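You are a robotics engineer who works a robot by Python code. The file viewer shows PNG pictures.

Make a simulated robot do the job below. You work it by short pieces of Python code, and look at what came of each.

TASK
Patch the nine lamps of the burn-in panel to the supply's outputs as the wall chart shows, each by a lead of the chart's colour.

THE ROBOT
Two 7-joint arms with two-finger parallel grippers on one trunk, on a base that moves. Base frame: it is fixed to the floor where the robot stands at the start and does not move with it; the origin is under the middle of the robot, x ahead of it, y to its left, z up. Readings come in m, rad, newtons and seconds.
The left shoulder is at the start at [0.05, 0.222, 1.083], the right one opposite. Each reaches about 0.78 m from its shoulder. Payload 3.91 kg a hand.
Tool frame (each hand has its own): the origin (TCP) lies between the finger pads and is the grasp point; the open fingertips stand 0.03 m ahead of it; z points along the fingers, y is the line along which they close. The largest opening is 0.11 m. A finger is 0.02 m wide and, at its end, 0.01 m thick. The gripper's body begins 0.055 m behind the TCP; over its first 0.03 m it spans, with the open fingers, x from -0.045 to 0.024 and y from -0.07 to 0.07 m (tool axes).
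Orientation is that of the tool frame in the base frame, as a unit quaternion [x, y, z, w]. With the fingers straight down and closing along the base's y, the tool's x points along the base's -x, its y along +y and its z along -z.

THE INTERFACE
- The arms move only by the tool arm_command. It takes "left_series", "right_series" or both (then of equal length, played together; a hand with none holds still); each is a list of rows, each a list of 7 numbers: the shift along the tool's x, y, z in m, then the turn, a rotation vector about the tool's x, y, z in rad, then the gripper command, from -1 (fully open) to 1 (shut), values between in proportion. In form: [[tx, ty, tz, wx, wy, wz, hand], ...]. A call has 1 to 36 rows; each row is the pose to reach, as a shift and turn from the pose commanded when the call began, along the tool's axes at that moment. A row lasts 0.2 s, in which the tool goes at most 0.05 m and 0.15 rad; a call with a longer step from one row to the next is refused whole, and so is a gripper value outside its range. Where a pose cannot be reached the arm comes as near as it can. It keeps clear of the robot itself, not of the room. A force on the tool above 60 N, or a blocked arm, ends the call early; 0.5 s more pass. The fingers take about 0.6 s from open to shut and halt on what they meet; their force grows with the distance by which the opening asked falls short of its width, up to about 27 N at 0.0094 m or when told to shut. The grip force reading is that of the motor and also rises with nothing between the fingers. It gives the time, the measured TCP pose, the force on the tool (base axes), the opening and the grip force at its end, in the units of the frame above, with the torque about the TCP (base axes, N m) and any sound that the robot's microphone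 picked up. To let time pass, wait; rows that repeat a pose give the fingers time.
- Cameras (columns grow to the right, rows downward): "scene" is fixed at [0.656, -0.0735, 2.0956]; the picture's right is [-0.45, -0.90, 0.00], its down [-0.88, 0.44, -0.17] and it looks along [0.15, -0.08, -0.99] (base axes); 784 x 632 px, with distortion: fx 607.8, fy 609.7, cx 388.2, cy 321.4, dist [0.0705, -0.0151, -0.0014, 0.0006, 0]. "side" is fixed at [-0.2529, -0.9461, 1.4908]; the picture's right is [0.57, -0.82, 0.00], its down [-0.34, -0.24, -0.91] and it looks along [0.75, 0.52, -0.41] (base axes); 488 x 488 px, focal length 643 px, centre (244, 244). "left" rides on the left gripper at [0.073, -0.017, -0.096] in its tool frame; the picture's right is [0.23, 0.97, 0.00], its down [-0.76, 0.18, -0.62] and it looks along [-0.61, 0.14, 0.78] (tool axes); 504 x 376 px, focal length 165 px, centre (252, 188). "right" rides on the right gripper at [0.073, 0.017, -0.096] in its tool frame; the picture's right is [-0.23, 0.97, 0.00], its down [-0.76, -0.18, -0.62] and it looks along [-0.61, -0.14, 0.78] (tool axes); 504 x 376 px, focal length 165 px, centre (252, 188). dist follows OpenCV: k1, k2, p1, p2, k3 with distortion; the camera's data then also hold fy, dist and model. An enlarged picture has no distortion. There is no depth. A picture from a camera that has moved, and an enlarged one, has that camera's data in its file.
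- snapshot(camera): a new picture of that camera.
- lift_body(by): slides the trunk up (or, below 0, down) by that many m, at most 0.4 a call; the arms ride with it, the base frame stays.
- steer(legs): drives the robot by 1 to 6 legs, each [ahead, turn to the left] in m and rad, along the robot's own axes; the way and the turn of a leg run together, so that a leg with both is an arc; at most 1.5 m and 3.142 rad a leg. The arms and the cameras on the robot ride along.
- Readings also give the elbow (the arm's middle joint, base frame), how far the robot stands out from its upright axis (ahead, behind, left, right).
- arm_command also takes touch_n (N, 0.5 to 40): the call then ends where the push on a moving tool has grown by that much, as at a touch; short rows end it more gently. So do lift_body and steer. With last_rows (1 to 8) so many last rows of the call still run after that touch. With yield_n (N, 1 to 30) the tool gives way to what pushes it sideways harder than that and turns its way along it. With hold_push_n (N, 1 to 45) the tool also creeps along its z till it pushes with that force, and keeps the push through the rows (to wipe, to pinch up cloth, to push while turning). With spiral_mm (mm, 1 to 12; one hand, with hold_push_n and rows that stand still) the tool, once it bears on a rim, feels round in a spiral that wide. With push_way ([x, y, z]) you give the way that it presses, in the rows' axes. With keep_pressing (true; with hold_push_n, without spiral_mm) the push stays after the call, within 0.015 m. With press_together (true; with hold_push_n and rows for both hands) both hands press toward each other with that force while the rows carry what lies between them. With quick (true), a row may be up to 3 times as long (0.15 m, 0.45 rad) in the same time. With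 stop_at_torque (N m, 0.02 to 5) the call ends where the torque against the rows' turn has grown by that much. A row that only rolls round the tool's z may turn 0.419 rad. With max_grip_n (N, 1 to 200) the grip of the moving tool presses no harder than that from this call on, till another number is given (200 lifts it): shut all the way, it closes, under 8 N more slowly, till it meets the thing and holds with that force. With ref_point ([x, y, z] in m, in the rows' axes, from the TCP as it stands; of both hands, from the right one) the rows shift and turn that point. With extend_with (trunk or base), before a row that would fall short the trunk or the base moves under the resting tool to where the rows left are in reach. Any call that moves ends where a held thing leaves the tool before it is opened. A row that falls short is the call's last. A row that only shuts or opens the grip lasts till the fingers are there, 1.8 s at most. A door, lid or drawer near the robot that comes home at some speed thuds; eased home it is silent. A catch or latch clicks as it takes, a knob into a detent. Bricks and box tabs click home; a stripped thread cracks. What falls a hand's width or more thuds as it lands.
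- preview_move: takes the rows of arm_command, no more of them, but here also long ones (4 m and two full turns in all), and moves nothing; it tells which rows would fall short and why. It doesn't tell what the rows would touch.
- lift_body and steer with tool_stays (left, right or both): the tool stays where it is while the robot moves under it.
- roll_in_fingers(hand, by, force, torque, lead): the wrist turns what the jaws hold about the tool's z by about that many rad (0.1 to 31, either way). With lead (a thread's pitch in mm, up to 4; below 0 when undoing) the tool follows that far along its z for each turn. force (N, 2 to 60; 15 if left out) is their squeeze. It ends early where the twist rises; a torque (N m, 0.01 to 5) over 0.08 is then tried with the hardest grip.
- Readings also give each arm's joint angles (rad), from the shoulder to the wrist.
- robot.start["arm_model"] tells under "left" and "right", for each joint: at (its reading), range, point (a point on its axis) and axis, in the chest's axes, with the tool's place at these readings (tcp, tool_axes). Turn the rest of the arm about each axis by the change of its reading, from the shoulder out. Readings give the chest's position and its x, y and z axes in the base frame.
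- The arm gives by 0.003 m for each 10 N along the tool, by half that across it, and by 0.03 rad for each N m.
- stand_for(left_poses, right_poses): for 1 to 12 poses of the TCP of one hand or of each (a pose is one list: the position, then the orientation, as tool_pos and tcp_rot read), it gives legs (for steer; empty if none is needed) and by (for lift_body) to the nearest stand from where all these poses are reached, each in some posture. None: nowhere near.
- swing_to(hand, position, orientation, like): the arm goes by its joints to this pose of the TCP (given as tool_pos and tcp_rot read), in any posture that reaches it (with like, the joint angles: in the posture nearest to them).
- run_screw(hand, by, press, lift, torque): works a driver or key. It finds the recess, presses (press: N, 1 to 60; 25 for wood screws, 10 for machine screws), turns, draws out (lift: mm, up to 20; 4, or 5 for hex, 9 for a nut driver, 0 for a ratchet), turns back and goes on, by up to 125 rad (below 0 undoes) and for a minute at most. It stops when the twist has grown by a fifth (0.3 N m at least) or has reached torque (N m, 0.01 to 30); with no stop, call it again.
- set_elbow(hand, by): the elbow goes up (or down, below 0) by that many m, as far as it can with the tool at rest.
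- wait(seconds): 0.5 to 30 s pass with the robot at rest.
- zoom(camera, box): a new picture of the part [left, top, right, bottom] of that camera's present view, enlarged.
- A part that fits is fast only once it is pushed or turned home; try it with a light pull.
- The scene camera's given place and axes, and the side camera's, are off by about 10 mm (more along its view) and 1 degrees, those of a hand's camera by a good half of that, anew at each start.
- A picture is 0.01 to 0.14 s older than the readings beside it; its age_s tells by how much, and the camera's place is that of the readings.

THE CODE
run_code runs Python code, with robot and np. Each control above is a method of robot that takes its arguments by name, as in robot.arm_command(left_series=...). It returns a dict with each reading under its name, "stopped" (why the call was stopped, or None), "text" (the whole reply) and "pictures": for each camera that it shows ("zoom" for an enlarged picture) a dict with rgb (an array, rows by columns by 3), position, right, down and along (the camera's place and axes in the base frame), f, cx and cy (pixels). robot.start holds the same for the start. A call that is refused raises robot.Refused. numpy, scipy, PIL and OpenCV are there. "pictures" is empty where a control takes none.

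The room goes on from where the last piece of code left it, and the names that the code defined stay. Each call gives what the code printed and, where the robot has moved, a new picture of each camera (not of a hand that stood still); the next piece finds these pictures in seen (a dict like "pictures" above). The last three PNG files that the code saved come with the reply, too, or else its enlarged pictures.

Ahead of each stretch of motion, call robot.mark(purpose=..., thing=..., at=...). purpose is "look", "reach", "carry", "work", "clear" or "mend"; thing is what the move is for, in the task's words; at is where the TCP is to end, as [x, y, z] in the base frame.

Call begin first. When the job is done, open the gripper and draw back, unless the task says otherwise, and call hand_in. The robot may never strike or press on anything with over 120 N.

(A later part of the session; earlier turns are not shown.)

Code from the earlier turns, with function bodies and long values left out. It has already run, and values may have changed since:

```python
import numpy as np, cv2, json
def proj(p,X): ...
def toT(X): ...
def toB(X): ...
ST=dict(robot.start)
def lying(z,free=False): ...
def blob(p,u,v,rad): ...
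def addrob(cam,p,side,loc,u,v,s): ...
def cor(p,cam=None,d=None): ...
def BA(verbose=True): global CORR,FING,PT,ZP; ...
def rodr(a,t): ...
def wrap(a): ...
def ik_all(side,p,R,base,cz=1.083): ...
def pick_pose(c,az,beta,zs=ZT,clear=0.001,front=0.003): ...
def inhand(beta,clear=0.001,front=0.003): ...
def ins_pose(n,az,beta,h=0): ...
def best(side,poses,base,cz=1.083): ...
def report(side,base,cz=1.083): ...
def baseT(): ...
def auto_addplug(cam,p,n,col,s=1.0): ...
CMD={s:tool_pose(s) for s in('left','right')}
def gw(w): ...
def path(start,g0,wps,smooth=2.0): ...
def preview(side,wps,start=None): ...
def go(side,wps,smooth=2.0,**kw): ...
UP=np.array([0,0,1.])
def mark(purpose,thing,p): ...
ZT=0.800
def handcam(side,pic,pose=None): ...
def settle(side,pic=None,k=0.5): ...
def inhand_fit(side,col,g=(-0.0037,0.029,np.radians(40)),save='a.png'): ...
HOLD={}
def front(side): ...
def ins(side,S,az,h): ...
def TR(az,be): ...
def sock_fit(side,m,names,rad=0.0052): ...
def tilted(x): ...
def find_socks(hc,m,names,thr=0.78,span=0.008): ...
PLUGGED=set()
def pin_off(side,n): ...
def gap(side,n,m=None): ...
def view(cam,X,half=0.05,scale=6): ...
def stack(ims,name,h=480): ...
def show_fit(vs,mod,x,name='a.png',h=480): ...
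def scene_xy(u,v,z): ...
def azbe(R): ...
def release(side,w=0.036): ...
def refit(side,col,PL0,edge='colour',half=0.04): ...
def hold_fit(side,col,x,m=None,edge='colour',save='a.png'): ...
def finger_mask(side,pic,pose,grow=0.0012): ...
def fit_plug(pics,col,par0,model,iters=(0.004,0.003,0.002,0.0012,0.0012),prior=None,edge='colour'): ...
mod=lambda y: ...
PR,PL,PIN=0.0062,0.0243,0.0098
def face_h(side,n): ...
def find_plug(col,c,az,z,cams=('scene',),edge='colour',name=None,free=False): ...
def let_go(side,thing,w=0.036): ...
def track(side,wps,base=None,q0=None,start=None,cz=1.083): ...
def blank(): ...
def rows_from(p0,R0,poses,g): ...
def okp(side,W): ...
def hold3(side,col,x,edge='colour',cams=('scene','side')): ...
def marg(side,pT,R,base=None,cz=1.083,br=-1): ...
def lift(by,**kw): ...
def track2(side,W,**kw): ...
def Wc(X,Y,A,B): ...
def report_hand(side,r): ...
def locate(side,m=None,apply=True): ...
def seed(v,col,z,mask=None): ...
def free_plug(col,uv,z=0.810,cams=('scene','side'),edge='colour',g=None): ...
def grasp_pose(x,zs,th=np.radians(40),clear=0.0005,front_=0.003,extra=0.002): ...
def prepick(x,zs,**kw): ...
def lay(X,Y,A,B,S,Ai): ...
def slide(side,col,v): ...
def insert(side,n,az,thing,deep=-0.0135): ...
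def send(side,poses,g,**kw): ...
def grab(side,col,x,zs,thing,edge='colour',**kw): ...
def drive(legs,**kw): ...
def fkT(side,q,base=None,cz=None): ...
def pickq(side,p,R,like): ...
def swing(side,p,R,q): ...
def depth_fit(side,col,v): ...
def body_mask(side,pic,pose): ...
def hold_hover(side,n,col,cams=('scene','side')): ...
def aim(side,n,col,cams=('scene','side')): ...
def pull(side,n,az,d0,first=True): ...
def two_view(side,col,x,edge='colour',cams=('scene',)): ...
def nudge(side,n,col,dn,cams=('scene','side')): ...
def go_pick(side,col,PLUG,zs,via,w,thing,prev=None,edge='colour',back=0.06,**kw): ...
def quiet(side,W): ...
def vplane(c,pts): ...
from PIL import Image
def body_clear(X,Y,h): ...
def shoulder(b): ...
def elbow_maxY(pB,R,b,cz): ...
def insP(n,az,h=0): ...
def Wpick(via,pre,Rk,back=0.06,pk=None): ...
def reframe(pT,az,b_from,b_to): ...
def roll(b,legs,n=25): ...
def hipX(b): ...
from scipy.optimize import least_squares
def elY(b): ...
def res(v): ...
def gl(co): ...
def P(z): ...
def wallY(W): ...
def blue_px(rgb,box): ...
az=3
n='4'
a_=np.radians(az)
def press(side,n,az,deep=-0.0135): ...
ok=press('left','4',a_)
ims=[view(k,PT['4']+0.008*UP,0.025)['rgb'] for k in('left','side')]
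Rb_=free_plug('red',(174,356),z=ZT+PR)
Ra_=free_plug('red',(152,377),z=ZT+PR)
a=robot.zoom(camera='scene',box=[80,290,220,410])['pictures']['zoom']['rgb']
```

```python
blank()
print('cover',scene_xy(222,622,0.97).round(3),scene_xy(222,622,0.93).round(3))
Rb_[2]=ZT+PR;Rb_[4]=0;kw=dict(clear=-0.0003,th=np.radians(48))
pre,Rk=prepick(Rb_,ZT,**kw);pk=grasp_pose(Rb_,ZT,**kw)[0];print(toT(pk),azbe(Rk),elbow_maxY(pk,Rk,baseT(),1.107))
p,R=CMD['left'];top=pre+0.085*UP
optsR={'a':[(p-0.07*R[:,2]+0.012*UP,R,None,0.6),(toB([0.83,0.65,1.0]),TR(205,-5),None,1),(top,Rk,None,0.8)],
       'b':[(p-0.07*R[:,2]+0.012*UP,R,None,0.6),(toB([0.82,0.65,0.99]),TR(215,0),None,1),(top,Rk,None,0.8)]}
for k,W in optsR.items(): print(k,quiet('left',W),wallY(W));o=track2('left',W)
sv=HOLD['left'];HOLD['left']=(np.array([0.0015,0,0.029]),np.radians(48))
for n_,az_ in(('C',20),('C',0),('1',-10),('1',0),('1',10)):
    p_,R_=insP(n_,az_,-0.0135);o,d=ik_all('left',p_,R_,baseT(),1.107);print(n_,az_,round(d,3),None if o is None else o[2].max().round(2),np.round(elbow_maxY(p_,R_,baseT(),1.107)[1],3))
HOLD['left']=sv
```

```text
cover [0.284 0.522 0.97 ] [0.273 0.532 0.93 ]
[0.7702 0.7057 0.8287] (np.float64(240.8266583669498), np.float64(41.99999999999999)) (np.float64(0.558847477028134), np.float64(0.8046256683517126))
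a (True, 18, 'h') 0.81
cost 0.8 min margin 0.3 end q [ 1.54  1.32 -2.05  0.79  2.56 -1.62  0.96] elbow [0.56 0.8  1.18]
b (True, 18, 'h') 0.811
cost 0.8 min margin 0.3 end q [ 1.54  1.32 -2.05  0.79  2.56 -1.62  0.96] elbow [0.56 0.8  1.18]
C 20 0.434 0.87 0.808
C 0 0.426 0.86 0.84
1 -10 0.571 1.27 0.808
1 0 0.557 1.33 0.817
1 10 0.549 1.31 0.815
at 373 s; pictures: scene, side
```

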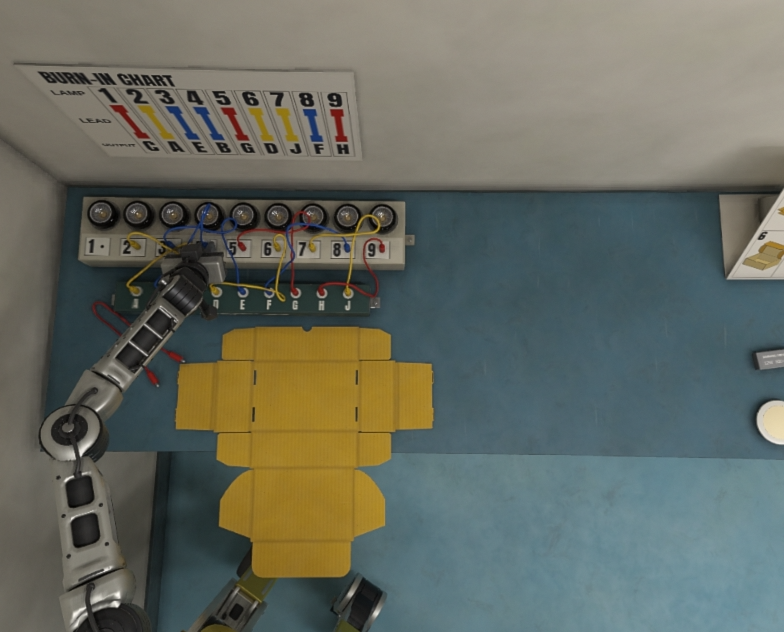

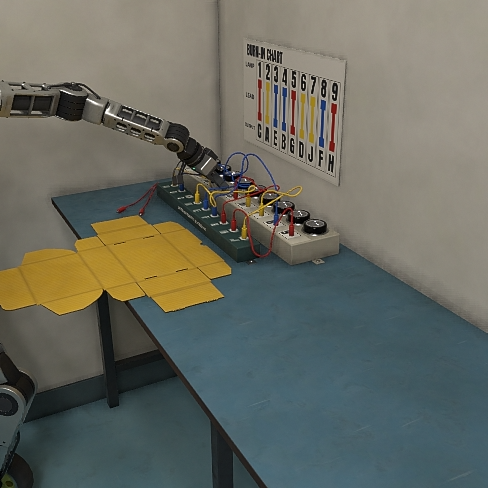

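```python
W=[(a,b,(gw(0.027) if i else None),d) for i,(a,b,c,d) in enumerate(optsR['a'])]
let_go('left','blue lead at lamp 4',0.025)
mark('reach','red lead for lamp 1',pre);r=go('left',W)
if not r.get('stopped'):
    r=lift(-0.08)
    x,v=refit('left','red',Rb_,'colour');show_fit([v],tilted,x,h=300);print(x,toT(CMD['left'][0]))
    b=robot.zoom(camera='side',box=[110,135,210,235])['pictures']['zoom']['rgb'];stack([b],'b.png',500)
```

```text
left t 374.2 tcpT [0.9692 0.6188 0.8887] err [1.2 2.6 1.4] F [ 0.7  0.1 -0.7] w 0.0249 q [ 1.26  1.01 -1.64  0.92  1.03 -0.66  0.95] elbow [0.6  0.72 1.13] 
left t 378.3 tcpT [0.776  0.7119 0.9423] err [2.6 0.3 1.2] F [-0.4  0.4 -0.7] w 0.0259 q [ 1.18  1.31 -1.46  0.74  2.33 -1.71  1.02] elbow [0.56 0.8  1.15] 
t 379.8 stopped None baseT [0.1614 0.4633] -34.2 chest z 1.1087
left err mm [1.4 1.8 3.2]
right err mm [ 1.  -2.3  0. ]
plug [0.7602 0.6912 0.8062] [-119.0308    0.    ] moved mm [-1.   1.5] {'n': [72], 'inl': 71, 'med': 0.02}
[ 0.7602  0.6912  0.8062 -2.0775  0.    ] [0.7746 0.713  0.8637]
at 380 s; pictures: scene, right, left, side, a.png, b.png
```

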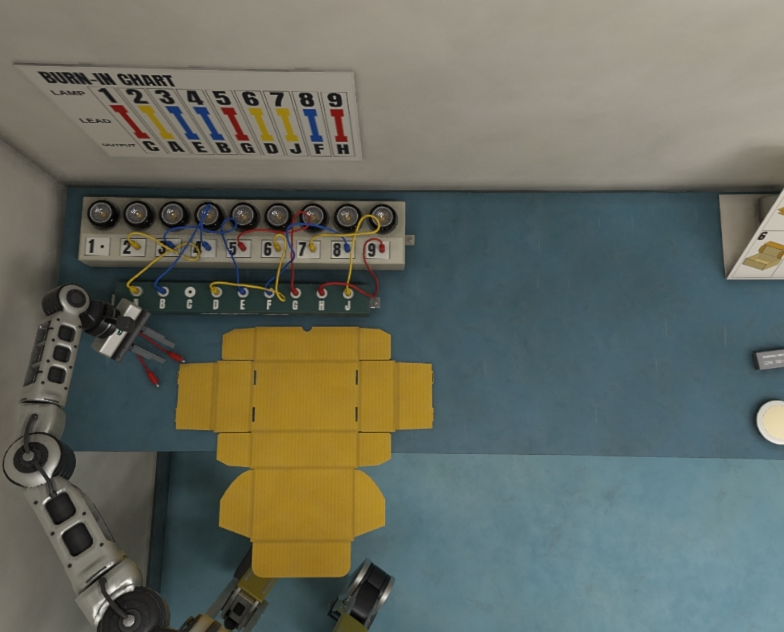

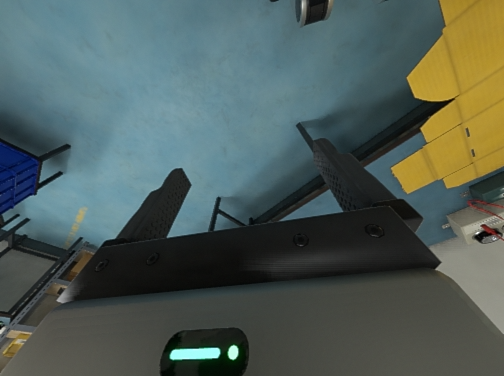

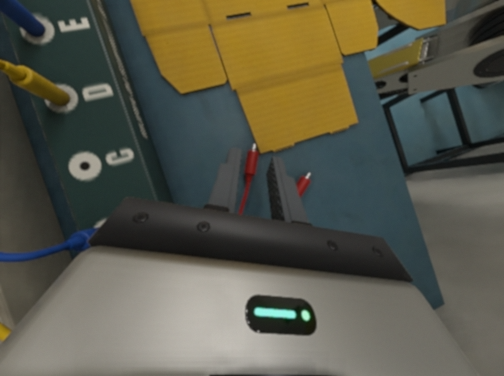

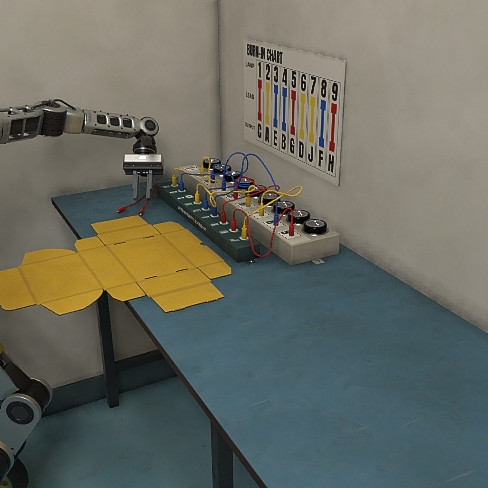

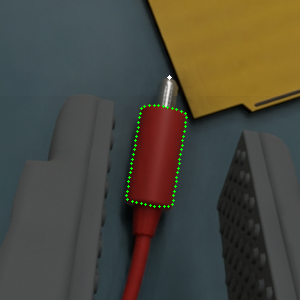

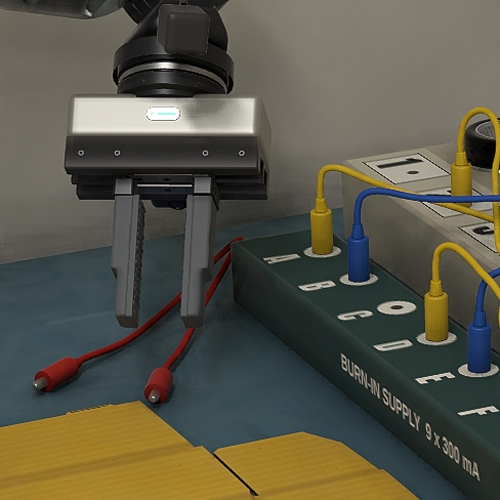

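```python
pk,Rk=grasp_pose(x,ZT,**kw)
if okp('left',[(pk,Rk,None,0.4)]):
    ok=grab('left','red',x,ZT,'red lead for lamp 1',**kw);print(ok)
    p,R=CMD['left']
    for az in(15,5):
        hov,Rh=ins('left',PT['C'],np.radians(az),0.0185)
        W=[(p+0.05*UP,R,None,0.6),(toB([0.785,0.67,0.95]),TR(220,0),None,0.9),(hov-0.035*Rh[:,2]+0.015*UP,Rh,None,0.9),(hov,Rh,None,0.4)]
        print(az,quiet('left',W),quiet('left',W+[(*ins('left',PT['C'],np.radians(az),-0.0135),None,0.3)]),wallY(W));track2('left',W)
```

```text
4 rows; step 1 : every row is in reach
left t 381.5 tcpT [0.7697 0.7069 0.8283] err [ 0.6 -0.3 -0.4] F [0.4 0.9 2.9] w 0.0117 q [ 1.1   1.28 -1.5   0.72  2.4  -1.63  0.96] elbow [0.56 0.8  1.07] 
hold [-0.0018  0.      0.0297] 47.1 shift mm [ 0.2 -1.  -1.5] dtilt -0.8 {'n': [13, 45, 47], 'inl': 82, 'med': 0.19}
True
15 (True, 19, 'h') (True, 21, 'h') 0.832
cost 1.1 min margin 0.26 end q [ 0.49  1.28 -0.57  1.68  0.53 -1.22  1.27] elbow [0.54 0.82 1.03]
5 (True, 20, 'h') (True, 22, 'h') 0.849
cost 1.2 min margin 0.27 end q [ 0.19  1.27 -0.22  1.7   0.59 -1.09  1.04] elbow [0.52 0.83 1.02]
at 382 s; pictures: scene, left, side, a.png
```

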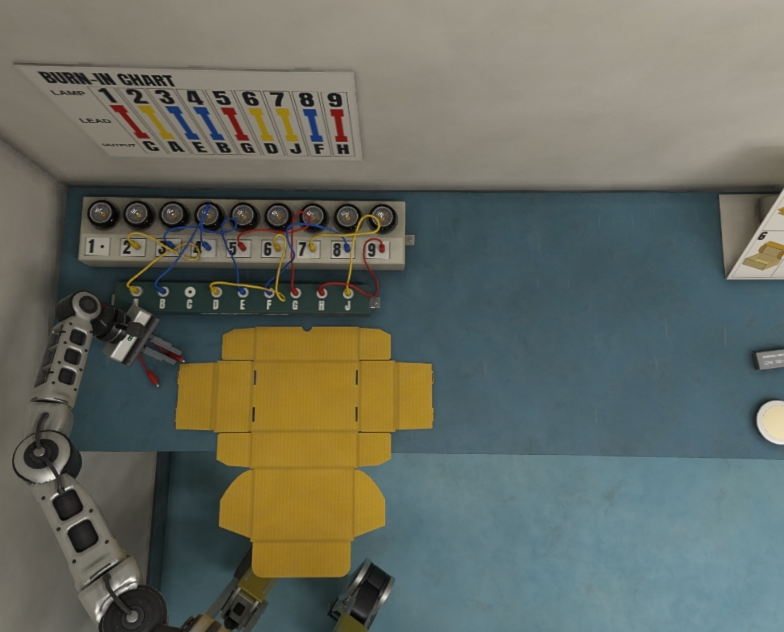

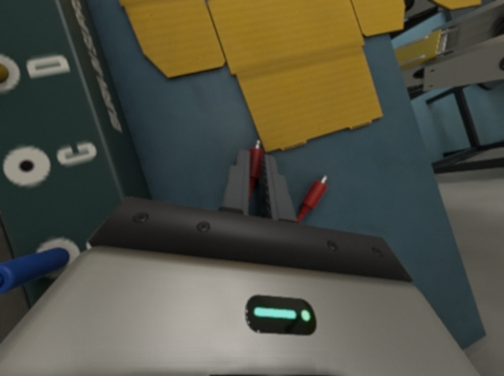

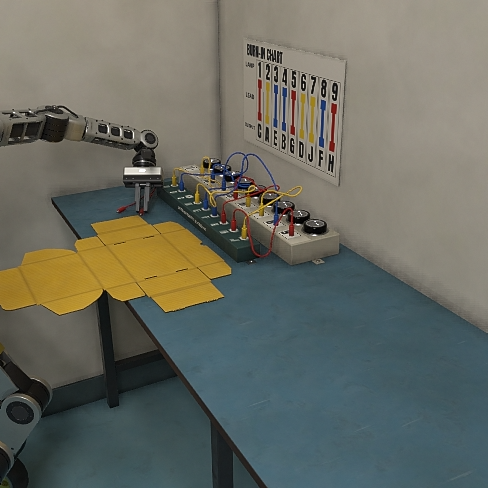

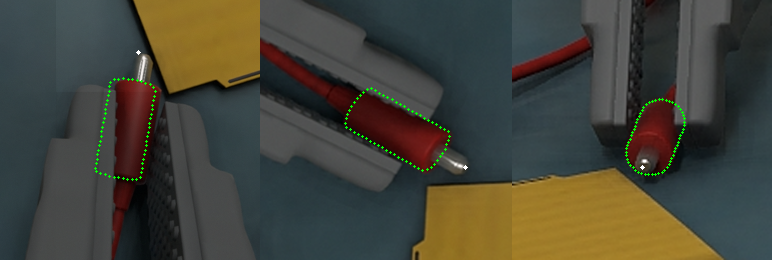

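```python
az=15;hov,Rh=ins('left',PT['C'],np.radians(az),0.019)
W=[(p+0.05*UP,R,None,0.6),(toB([0.785,0.67,0.94]),TR(220,0),None,0.9),(hov-0.035*Rh[:,2]+0.015*UP,Rh,None,0.9),(hov,Rh,None,0.4)]
mark('carry','red lead to output C',hov);r=go('left',W)
if not r.get('stopped'):
    settle('left',k=0.7);m,obs=aim('left','C','red')
    a=robot.zoom(camera='scene',box=[60,230,260,410])['pictures']['zoom']['rgb'];b=robot.zoom(camera='side',box=[105,125,235,245])['pictures']['zoom']['rgb']
    stack([a,b],'b.png',520)
```

```text
left t 385.6 tcpT [0.8742 0.6496 0.8883] err [ 0.2 -0.5 -1.6] F [ 0.4  0.4 -0.5] w 0.0117 q [ 1.28  1.38 -1.54  1.66  0.65 -1.1   1.47] elbow [0.55 0.82 1.09] 
locate C res 0.1 dp mm [ 0.5 -0.6 -0.1]
hover fit mm [-0.5  1.  -0.1] dtilt 0.6 n -22.0 {'n': [42, 32, 9], 'inl': 71, 'med': 0.16}
tip - socket mm [-0.8 -1.4  8.4] axis [-0.013  -0.0079 -0.9999]
at 386 s; pictures: scene, left, side, a.png, b.png
```

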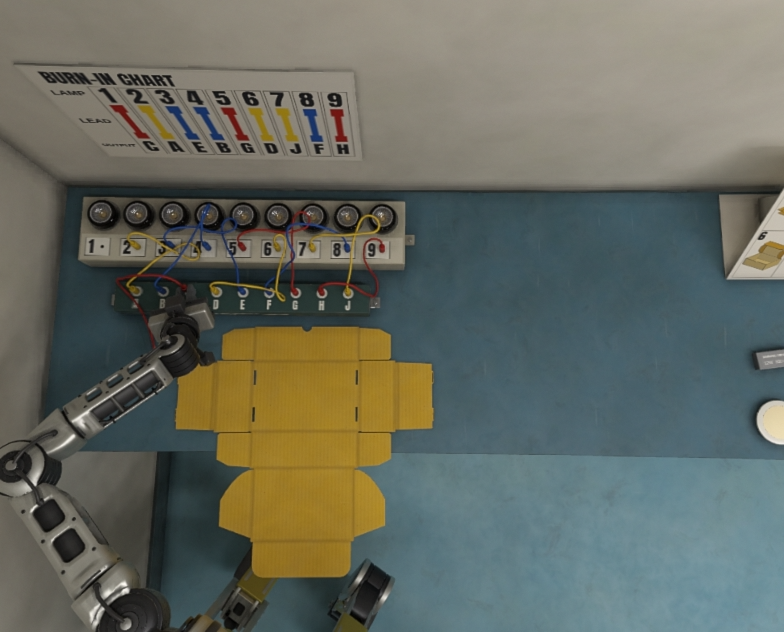

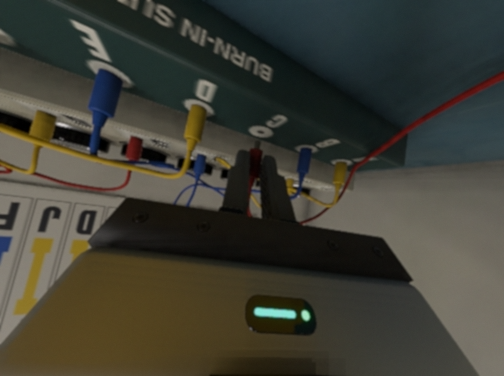

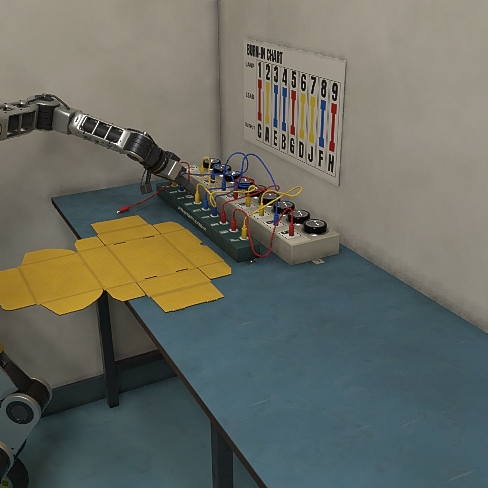

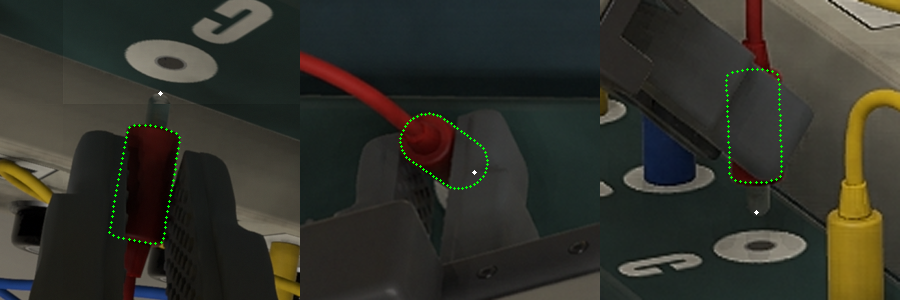

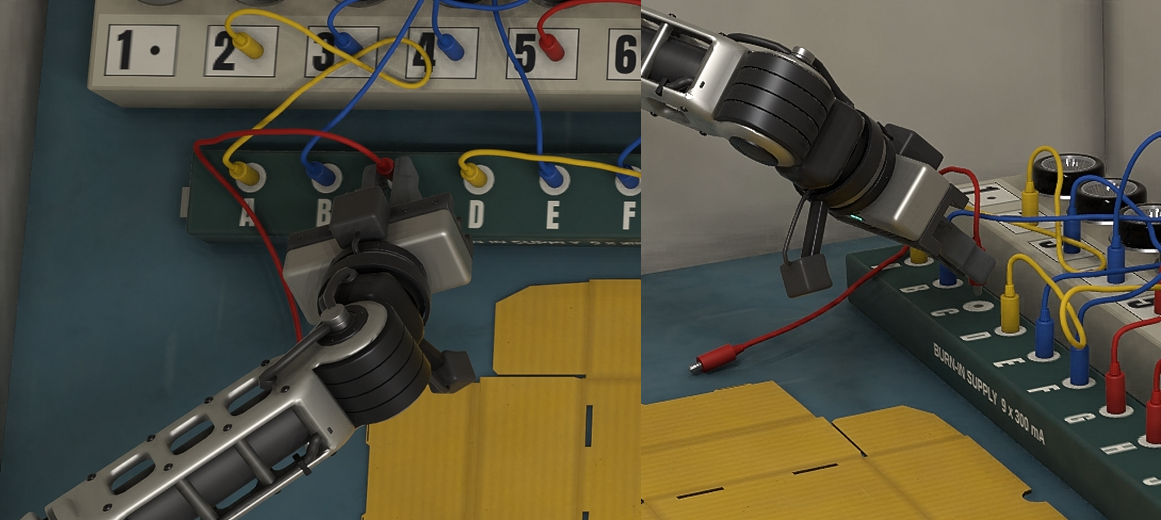

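```python
nudge('left','C','red',-0.0006)
ok=insert('left','C',np.radians(az),'red lead in output C');print(ok)
```

```text
slide mm [ 0.2 -0.1] {'n': [42], 'inl': 37, 'med': 0.05}
tip - socket mm [-0.2 -1.3  8.2] axis [-0.013  -0.0079 -0.9999]
left t 387.2 tcpT [0.8738 0.6508 0.8767] err [-0.4  0.6  4.3] F [-1.1 -1.1  5.1] w 0.0117 q [ 1.25  1.38 -1.55  1.66  0.59 -1.06  1.51] elbow [0.55 0.82 1.09] 
face at 6.6
left t 388.7 tcpT [0.8731 0.6515 0.8697] err [-1.1  1.3 12.8] F [-5.3  0.  20.9] w 0.0117 q [ 1.23  1.37 -1.56  1.65  0.55 -1.05  1.55] elbow [0.55 0.81 1.08] ['heard: snap']
locate  res 0.0 dp mm [0. 0. 0.]
face - socket mm [-0.2  1.6  0. ]
left t 389.4 tcpT [0.8751 0.6511 0.8723] err [ 0.9  0.9 -0.6] F [ 1.4 -1.3 -4.7] w 0.0117 q [ 1.24  1.37 -1.54  1.65  0.59 -1.06  1.51] elbow [0.55 0.81 1.08] 
locate  res 0.0 dp mm [0. 0. 0.]
face - socket mm [1.  0.9 2. ]
CHECK pull
False
at 389 s; pictures: scene, left, side, a.png
```

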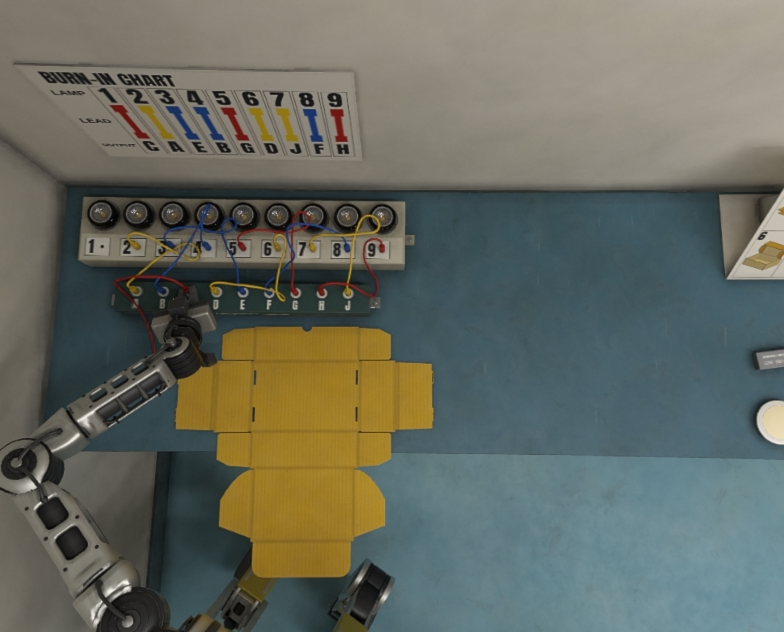

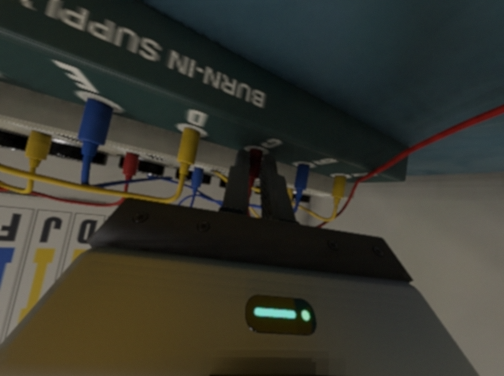

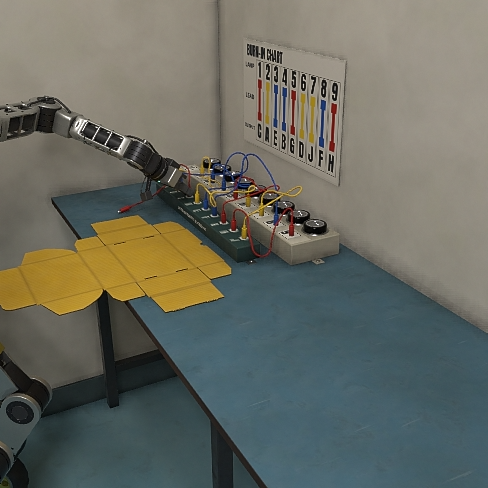

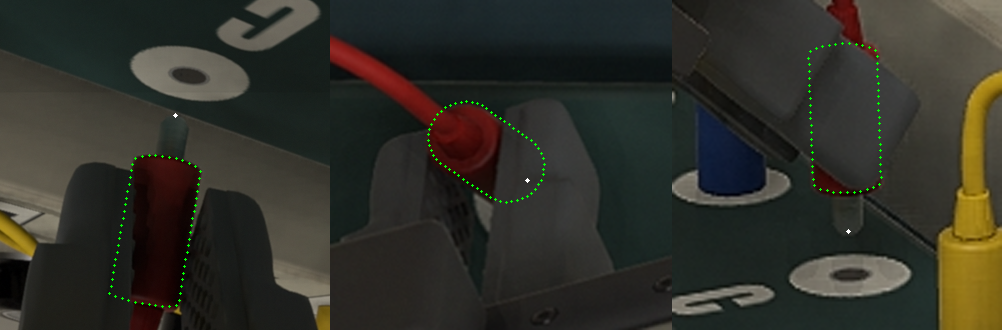

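```python
ims=[view(k,PT['C']+0.008*UP,0.025)['rgb'] for k in('left','side')];stack(ims,'b.png',400)
ps=cor(robot.snapshot(camera='side')['pictures']['side'],'side')
s=least_squares(lambda X:np.array(proj(ps,toB([X[0],X[1],0.808])))-[125,209],[0.72,0.73]);print(s.x)
F=find_plug('red',s.x,np.radians(-165),0.808,('side',),'colour',None,free=True)
F=find_plug('red',F[:2],F[3],F[2],('side','left'),'colour','a.png',free=True)
```

```text
[0.7259 0.7302]
plug [0.7263 0.731  0.8073] [-149.1518   -1.5372] {'n': [66], 'inl': 61, 'med': 0.1}
Traceback (most recent call last):
  File "code158", line 5, in <module>
    F=find_plug('red',F[:2],F[3],F[2],('side','left'),'colour','a.png',free=True)
  File "code49", line 3, in find_plug
    vs=[view(k,toB([c[0],c[1],z]),0.04) for k in cams]
        ~~~~^^^^^^^^^^^^^^^^^^^^^^^^^^^
  File "code41", line 5, in view
    m=mosaic(cam,[int(max(0,u-h)),int(max(0,v-h)),int(min(W_,u+h)),int(min(H,v+h))],scale)
  File "code12", line 9, in mosaic
    out=np.zeros((int((b-t)*scale),int((r_-l)*scale),3),np.uint8)
ValueError: negative dimensions are not allowed
at 389 s; pictures: b.png
```

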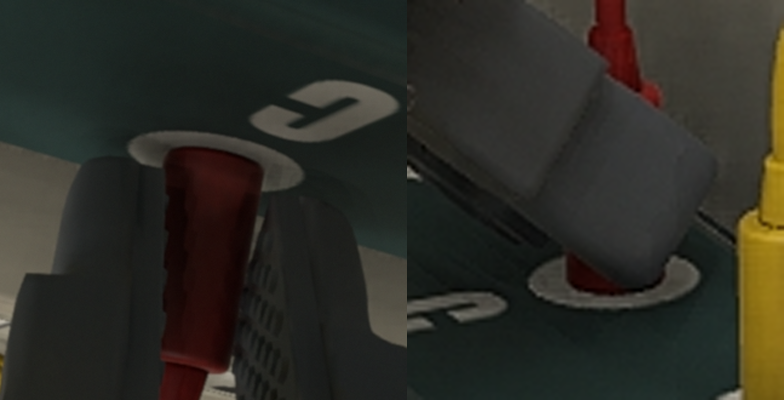

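```python
F0=find_plug('red',[0.726,0.731],np.radians(-155),ZT+PR,('side',),'colour','a.png',free=False)
F=F0.copy()
for az_ in(np.degrees(F[3]),-165):
  F[3]=np.radians(az_)
  for th in(48,52,56):
    pk,Rk=grasp_pose(F,ZT,th=np.radians(th),clear=-0.0003);o,d=ik_all('left',pk,Rk,baseT(),ST['chest position'][2])
    k=(o[0][:,5]<0) if o else None
    print(round(az_),th,round(d,3),None if o is None or not k.any() else (o[2][k].max().round(2),o[0][k][o[2][k].argmax()].round(2),o[1][k][o[2][k].argmax()].round(2)))
a=robot.zoom(camera='scene',box=[110,320,200,400])['pictures']['zoom']['rgb'];stack([a],'b.png',400)
```

```text
plug [0.7271 0.7337 0.8062] [-152.441    0.   ] {'n': [66], 'inl': 59, 'med': 0.11}
-152 48 0.576 (np.float64(0.19), array([ 1.47,  1.1 , -2.37,  0.53,  2.6 , -1.82,  0.32]), array([0.59, 0.75, 1.08]))
-152 52 0.563 (np.float64(0.27), array([ 1.52,  1.21, -2.19,  0.72,  2.38, -1.74,  0.43]), array([0.58, 0.78, 1.09]))
-152 56 0.55 (np.float64(0.34), array([ 1.53,  1.29, -2.08,  0.86,  2.25, -1.67,  0.52]), array([0.57, 0.8 , 1.1 ]))
-165 48 0.578 (np.float64(0.15), array([ 1.48,  1.02, -2.42,  0.5 ,  2.53, -1.86,  0.15]), array([0.6 , 0.73, 1.08]))
-165 52 0.565 (np.float64(0.25), array([ 1.57,  0.62,  2.32,  0.69, -2.38, -1.75, -0.28]), array([0.62, 0.64, 1.1 ]))
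-165 56 0.551 (np.float64(0.32), array([ 1.59,  0.53,  2.18,  0.84, -2.25, -1.68, -0.37]), array([0.63, 0.61, 1.1 ]))
at 389 s; pictures: a.png, b.png
```

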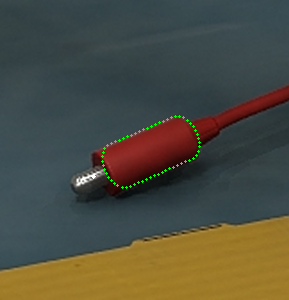

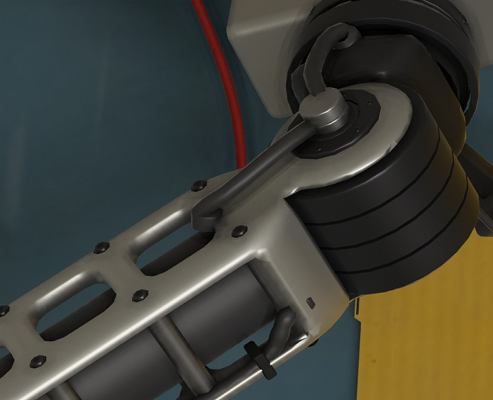

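```python
for a0 in(-170,-185):
    F0=find_plug('red',[0.7255,0.732],np.radians(a0),ZT+PR+0.0005,('side',),'colour','a%d.png'%-a0,free=False)
```

```text
plug [0.7269 0.7325 0.8067] [-152.6462    0.    ] {'n': [65], 'inl': 61, 'med': 0.1}
plug [0.7269 0.7326 0.8067] [-152.6995    0.    ] {'n': [66], 'inl': 58, 'med': 0.09}
at 389 s; pictures: a170.png, a185.png
```

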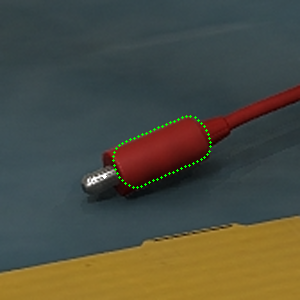

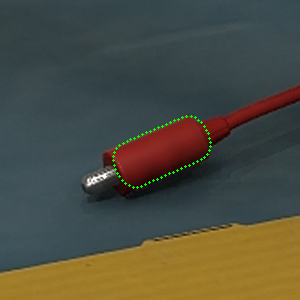

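```python
v_=view('side',toB([0.7255,0.732,ZT+PR+0.0005]),0.04);sc=v_['rgb'].shape[0]/300
pcs=cor(robot.snapshot(camera='scene')['pictures']['scene'],'scene')
def resF(y):
    t=y[3];z=ZT+max(PR*np.cos(t)+PL/2*np.sin(t),0.002+(PL/2+PIN)*np.sin(t));c,a,_,_=tilted([y[0],y[1],z,y[2],t])
    return np.r_[(np.array(proj(v_,c+a*(PL/2+PIN)))/sc-[81,185])/2,(np.array(proj(v_,c-a*PL/2))/sc-[203,135])/3,(proj(pcs,c-a*0.045)[0]-154)/1.0]
s=least_squares(resF,[0.726,0.732,np.radians(-170),0.15]);print(s.x[:2],np.degrees(s.x[2:]),s.fun.round(1))
t=s.x[3];F=np.array([s.x[0],s.x[1],ZT+PR*np.cos(t)+PL/2*np.sin(t),s.x[2],t]);show_fit([v_],tilted,F,'a.png',300)
kw=dict(clear=-0.0003,th=np.radians(47))
pre,Rk=prepick(F,ZT,**kw);pk=grasp_pose(F,ZT,**kw)[0];print(toT(pk),azbe(Rk),elbow_maxY(pk,Rk,baseT(),1.107))
cands={'a':[([0.79,0.67,0.96],TR(194,-15))],'b':[([0.79,0.66,0.96],TR(195,-25)),([0.755,0.72,0.94],TR(192,15))]}
for k,via in cands.items():
    W=Wpick(via,pre,Rk,pk=pk,back=0.05);print(k,quiet('left',W),wallY(W));track2('left',W)
```

```text
[0.7241 0.7276] [-177.006    11.8541] [ 1.  -0.5 -1.7  0.   0.8]
[0.7381 0.7283 0.8325] (np.float64(182.99402633041197), np.float64(31.145931200774104)) (np.float64(0.533030226292254), np.float64(0.798188182008378))
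a (True, 18, 'h') 0.845
cost 2.2 min margin 0.1 end q [ 1.52  1.27 -1.96  1.    1.98 -1.71  0.32] elbow [0.57 0.79 1.1 ]
b (True, 18, 'h') 0.851
cost 2.6 min margin 0.04 end q [ 1.38  1.28 -1.75  1.    1.91 -1.75  0.33] elbow [0.57 0.79 1.09]
at 389 s; pictures: scene, side, a.png
```

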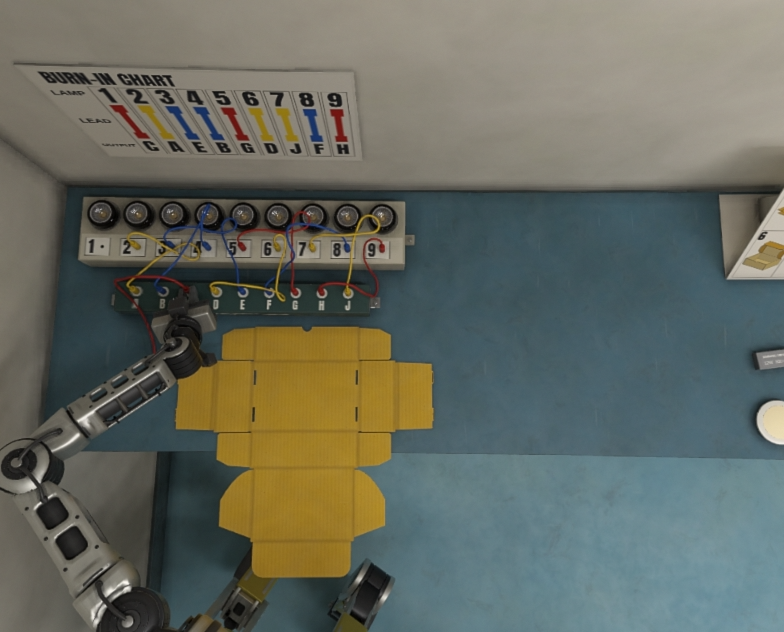

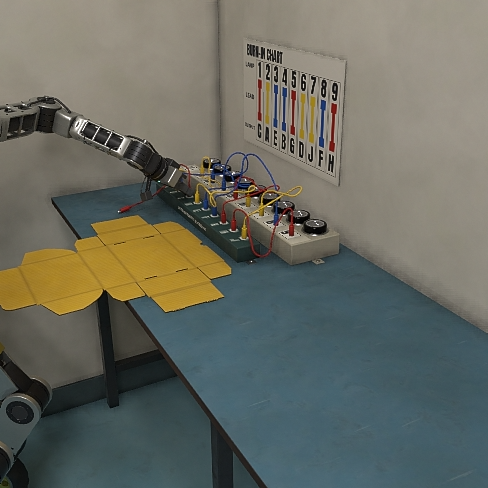

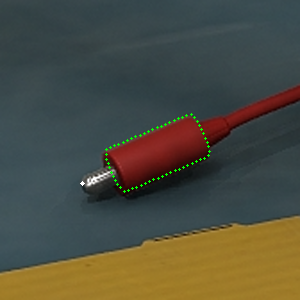

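```python
F[3]=np.radians(-174);F[1]=0.729;kw=dict(clear=-0.0003,th=np.radians(46))
x=go_pick('left','red',F,ZT,[([0.79,0.67,0.945],TR(194,-18))],0.030,"red lead's other plug",prev='red lead at output C',back=0.05,**kw);print(x)
if x is not None: F2=find_plug('red',x[:2],x[3],x[2],('left','side'),'colour','b.png',free=True)
```

```text
16 rows; step 1 : every row is in reach
18 rows; step 1 : every row is in reach
left t 390.2 tcpT [0.8743 0.6515 0.873 ] err [0.  1.3 1.9] F [ 0.  -0.4  0. ] w 0.027 q [ 1.23  1.37 -1.54  1.65  0.58 -1.06  1.52] elbow [0.55 0.81 1.09] 
left t 393.7 tcpT [0.7426 0.7339 0.8631] err [-1.   2.9  2.3] F [-0.4  0.5 -0.3] w 0.0307 q [ 1.33  1.29 -1.55  0.96  1.83 -1.88  0.37] elbow [0.56 0.79 1.09] 
plug [0.7225 0.7282 0.8086] [-173.7942   11.8541] moved mm [-1.5 -0.8] {'n': [72], 'inl': 68, 'med': 0.19}
[ 0.7225  0.7282  0.8086 -3.0333  0.2069]
plug [0.7225 0.7282 0.8077] [-174.2325   11.2439] {'n': [71, 67], 'inl': 106, 'med': 0.1}
at 394 s; pictures: scene, left, side, a.png, b.png
```

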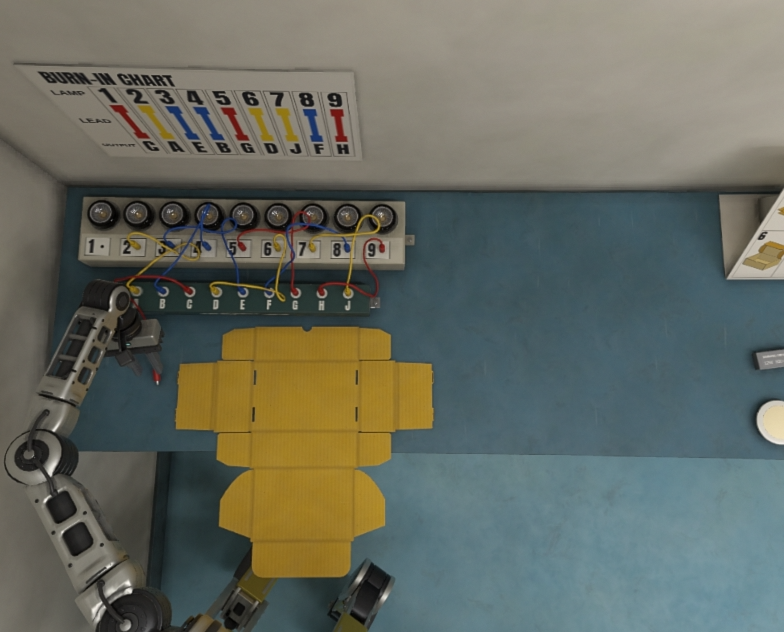

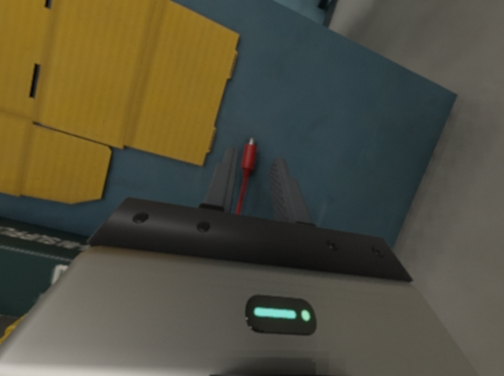

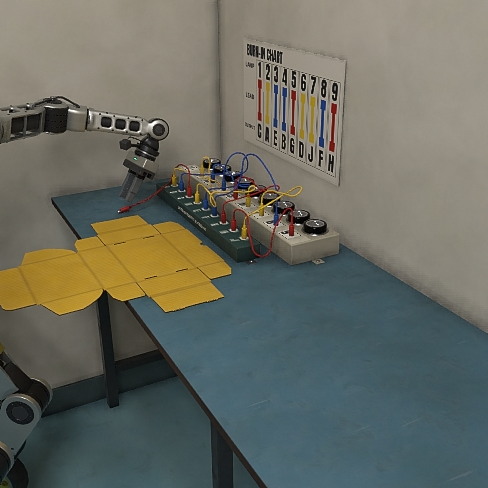

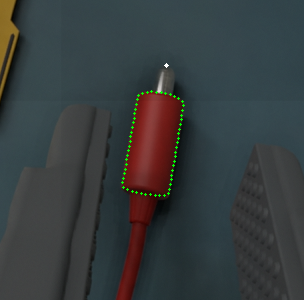

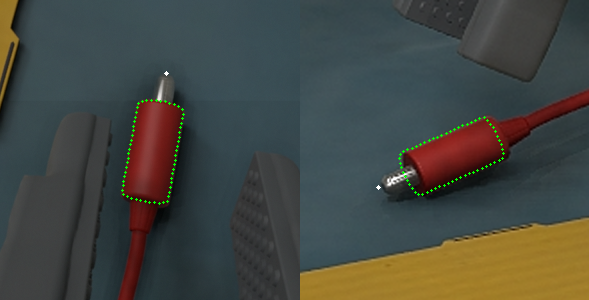

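```python
F2[2]=0.8083;pk,Rk=grasp_pose(F2,ZT,**kw)
if okp('left',[(pk,Rk,None,0.4)]):
    ok=grab('left','red',F2,ZT,"red lead's other plug",**kw);print(ok)
    p,R=CMD['left']
    for az in(0,8):
        hov,Rh=ins('left',PT['1'],np.radians(az),0.019)
        W=[(p+0.04*UP,R,None,0.6),(toB([0.78,0.77,0.96]),TR(184,-5),None,0.9),(toB([0.88,0.82,0.995]),TR(180+az,-38),None,0.9),(hov-0.04*Rh[:,2]+0.015*UP,Rh,None,0.8),(hov,Rh,None,0.4)]
        print(az,quiet('left',W),quiet('left',W+[(*ins('left',PT['1'],np.radians(az),-0.0135),None,0.3)]),wallY(W));track2('left',W)
```

```text
4 rows; step 1 : every row is in reach
left t 395.3 tcpT [0.738  0.7306 0.8312] err [ 1.   0.9 -0.7] F [ 0.4  0.9 -0.3] w 0.0116 q [ 1.25  1.26 -1.56  0.93  1.86 -1.81  0.34] elbow [0.56 0.79 1.07] 
hold [-0.0002  0.      0.0282] 45.2 shift mm [-0.1 -0.7 -0.2] dtilt -0.9 {'n': [41, 31, 27], 'inl': 66, 'med': 0.27}
True
0 (True, 18, 'h') (True, 20, 'h') 0.875
cost 1.5 min margin 0.08 end q [ 0.74  1.31 -0.6   0.79  1.34 -0.75 -0.03] elbow [0.55 0.81 1.05]
8 (True, 17, 'h') (True, 20, 'h') 0.872
cost 1.8 min margin 0.04 end q [ 0.69  1.28 -0.51  0.85  1.09 -0.8   0.26] elbow [0.55 0.81 1.05]
at 395 s; pictures: scene, left, side, a.png
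```

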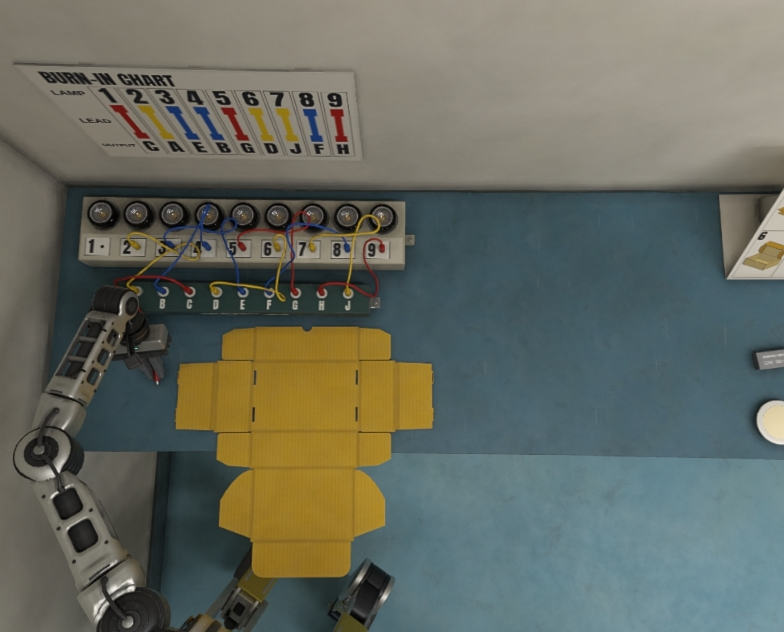

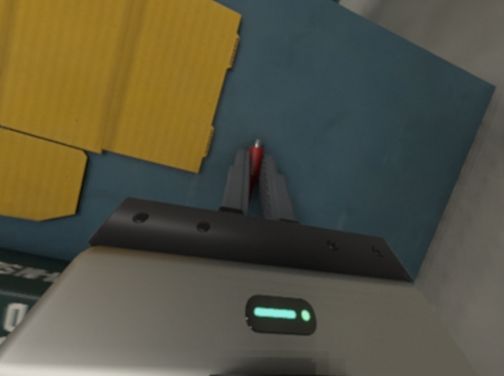

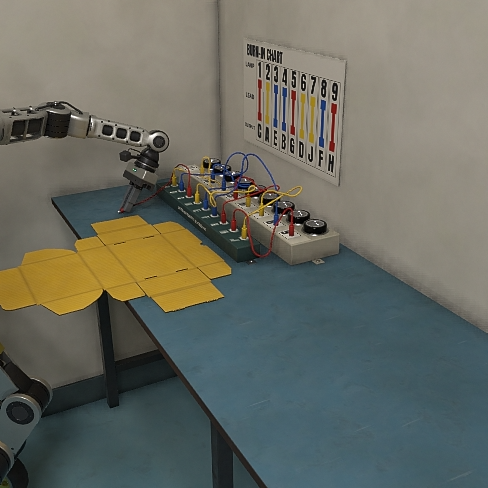

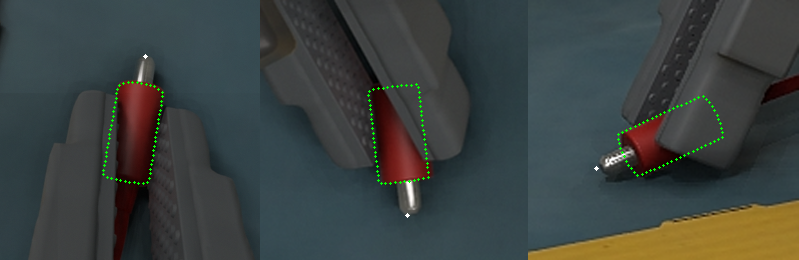

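```python
az=0;hov,Rh=ins('left',PT['1'],np.radians(az),0.019)
W=[(p+0.035*UP,R,None,0.6),(toB([0.78,0.76,0.95]),TR(184,-10),None,0.9),(toB([0.88,0.82,0.99]),TR(180+az,-38),None,0.9),(hov-0.04*Rh[:,2]+0.015*UP,Rh,None,0.8),(hov,Rh,None,0.4)]
if okp('left',W) and wallY(W)<0.89:
    mark('carry','red lead to lamp 1',hov);r=go('left',W)
    if not r.get('stopped'):
        settle('left',k=0.7);m,obs=aim('left','1','red')
        a=robot.zoom(camera='scene',box=[40,180,240,330])['pictures']['zoom']['rgb'];b=robot.zoom(camera='side',box=[135,115,245,225])['pictures']['zoom']['rgb']
        stack([a,b],'b.png',520)
```

```text
17 rows; step 1 : every row is in reach
left t 399.0 tcpT [0.9704 0.8381 0.9047] err [ 0.6 -1.  -0.9] F [-0.4 -0.5  0.1] w 0.0116 q [ 1.32  1.36 -1.55  0.75  1.74 -0.59 -0.05] elbow [0.55 0.81 1.09] 
locate 1 res 0.1 dp mm [ 0.4 -1.  -0. ]
hover fit mm [-0.2  1.2  0. ] dtilt -0.3 n -18.9 {'n': [42, 18, 11], 'inl': 62, 'med': 0.14}
tip - socket mm [-0.1 -1.8  8.8] axis [ 0.0094 -0.0018 -1.    ]
at 399 s; pictures: scene, left, side, a.png, b.png
```

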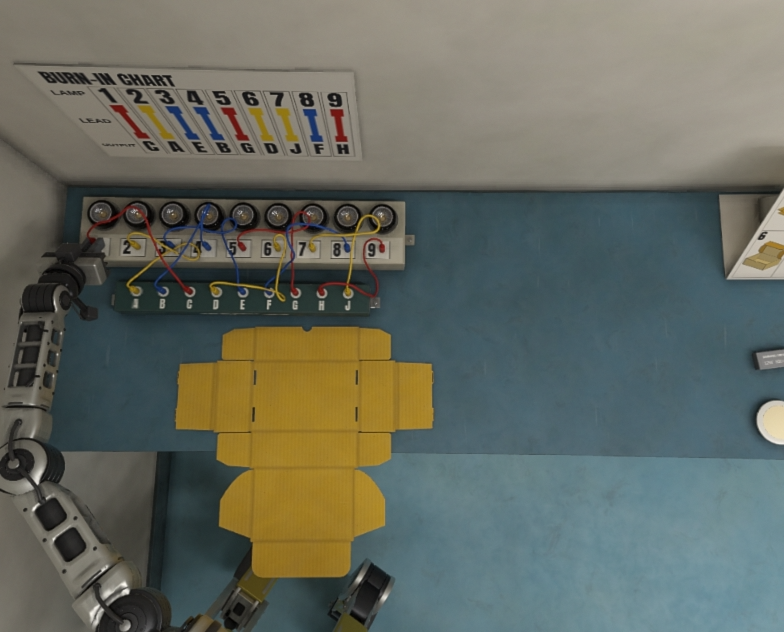

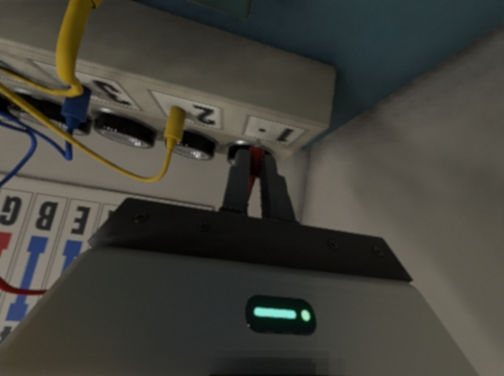

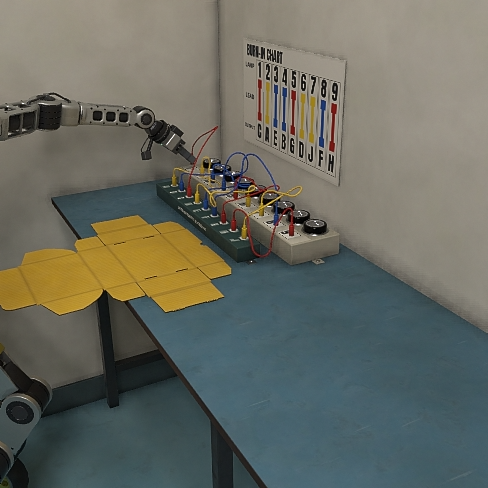

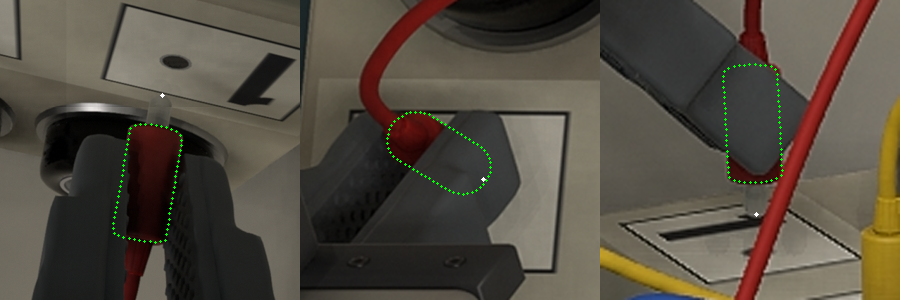

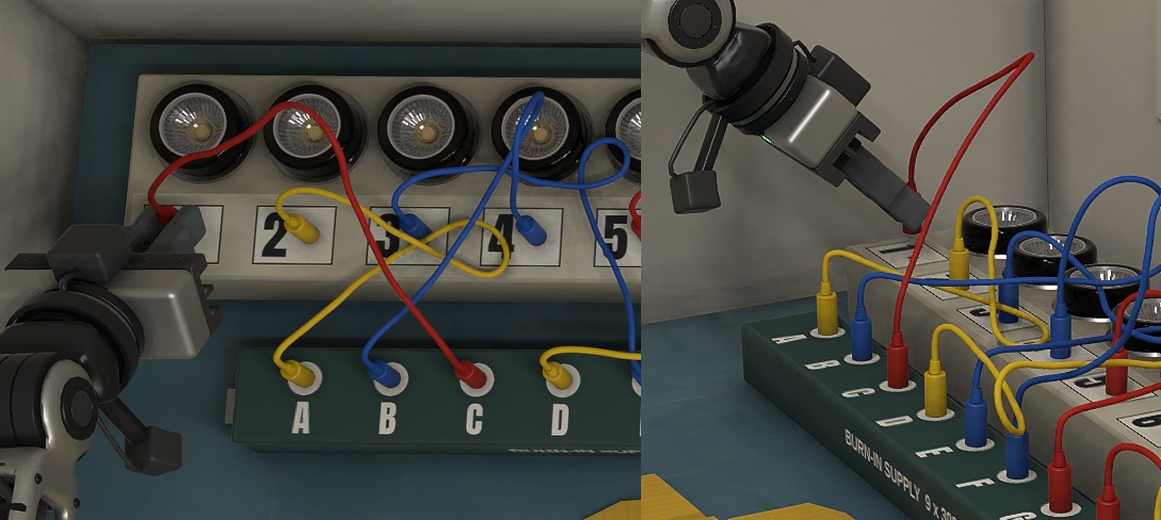

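```python
from PIL import ImageDraw
p,R=CMD['left'];f,a=front('left');tip=p+R@(f+a*PIN)
ims=[]
for k in('side','left'):
    v_=view(k,PT['1']+0.008*UP,0.018);s_=600/v_['rgb'].shape[0]
    im=Image.fromarray(v_['rgb']).resize((int(v_['rgb'].shape[1]*s_),600),Image.LANCZOS);d_=ImageDraw.Draw(im)
    for X_,c_ in((PT['1'],(0,255,0)),(tip,(0,255,255))):
        u,w=(np.array(proj(v_,X_))+0.5)*s_;d_.ellipse([u-2,w-2,u+2,w+2],fill=c_)
    ims.append(np.array(im))
stack(ims,'a.png',600)
```

```text
at 399 s; pictures: a.png
```

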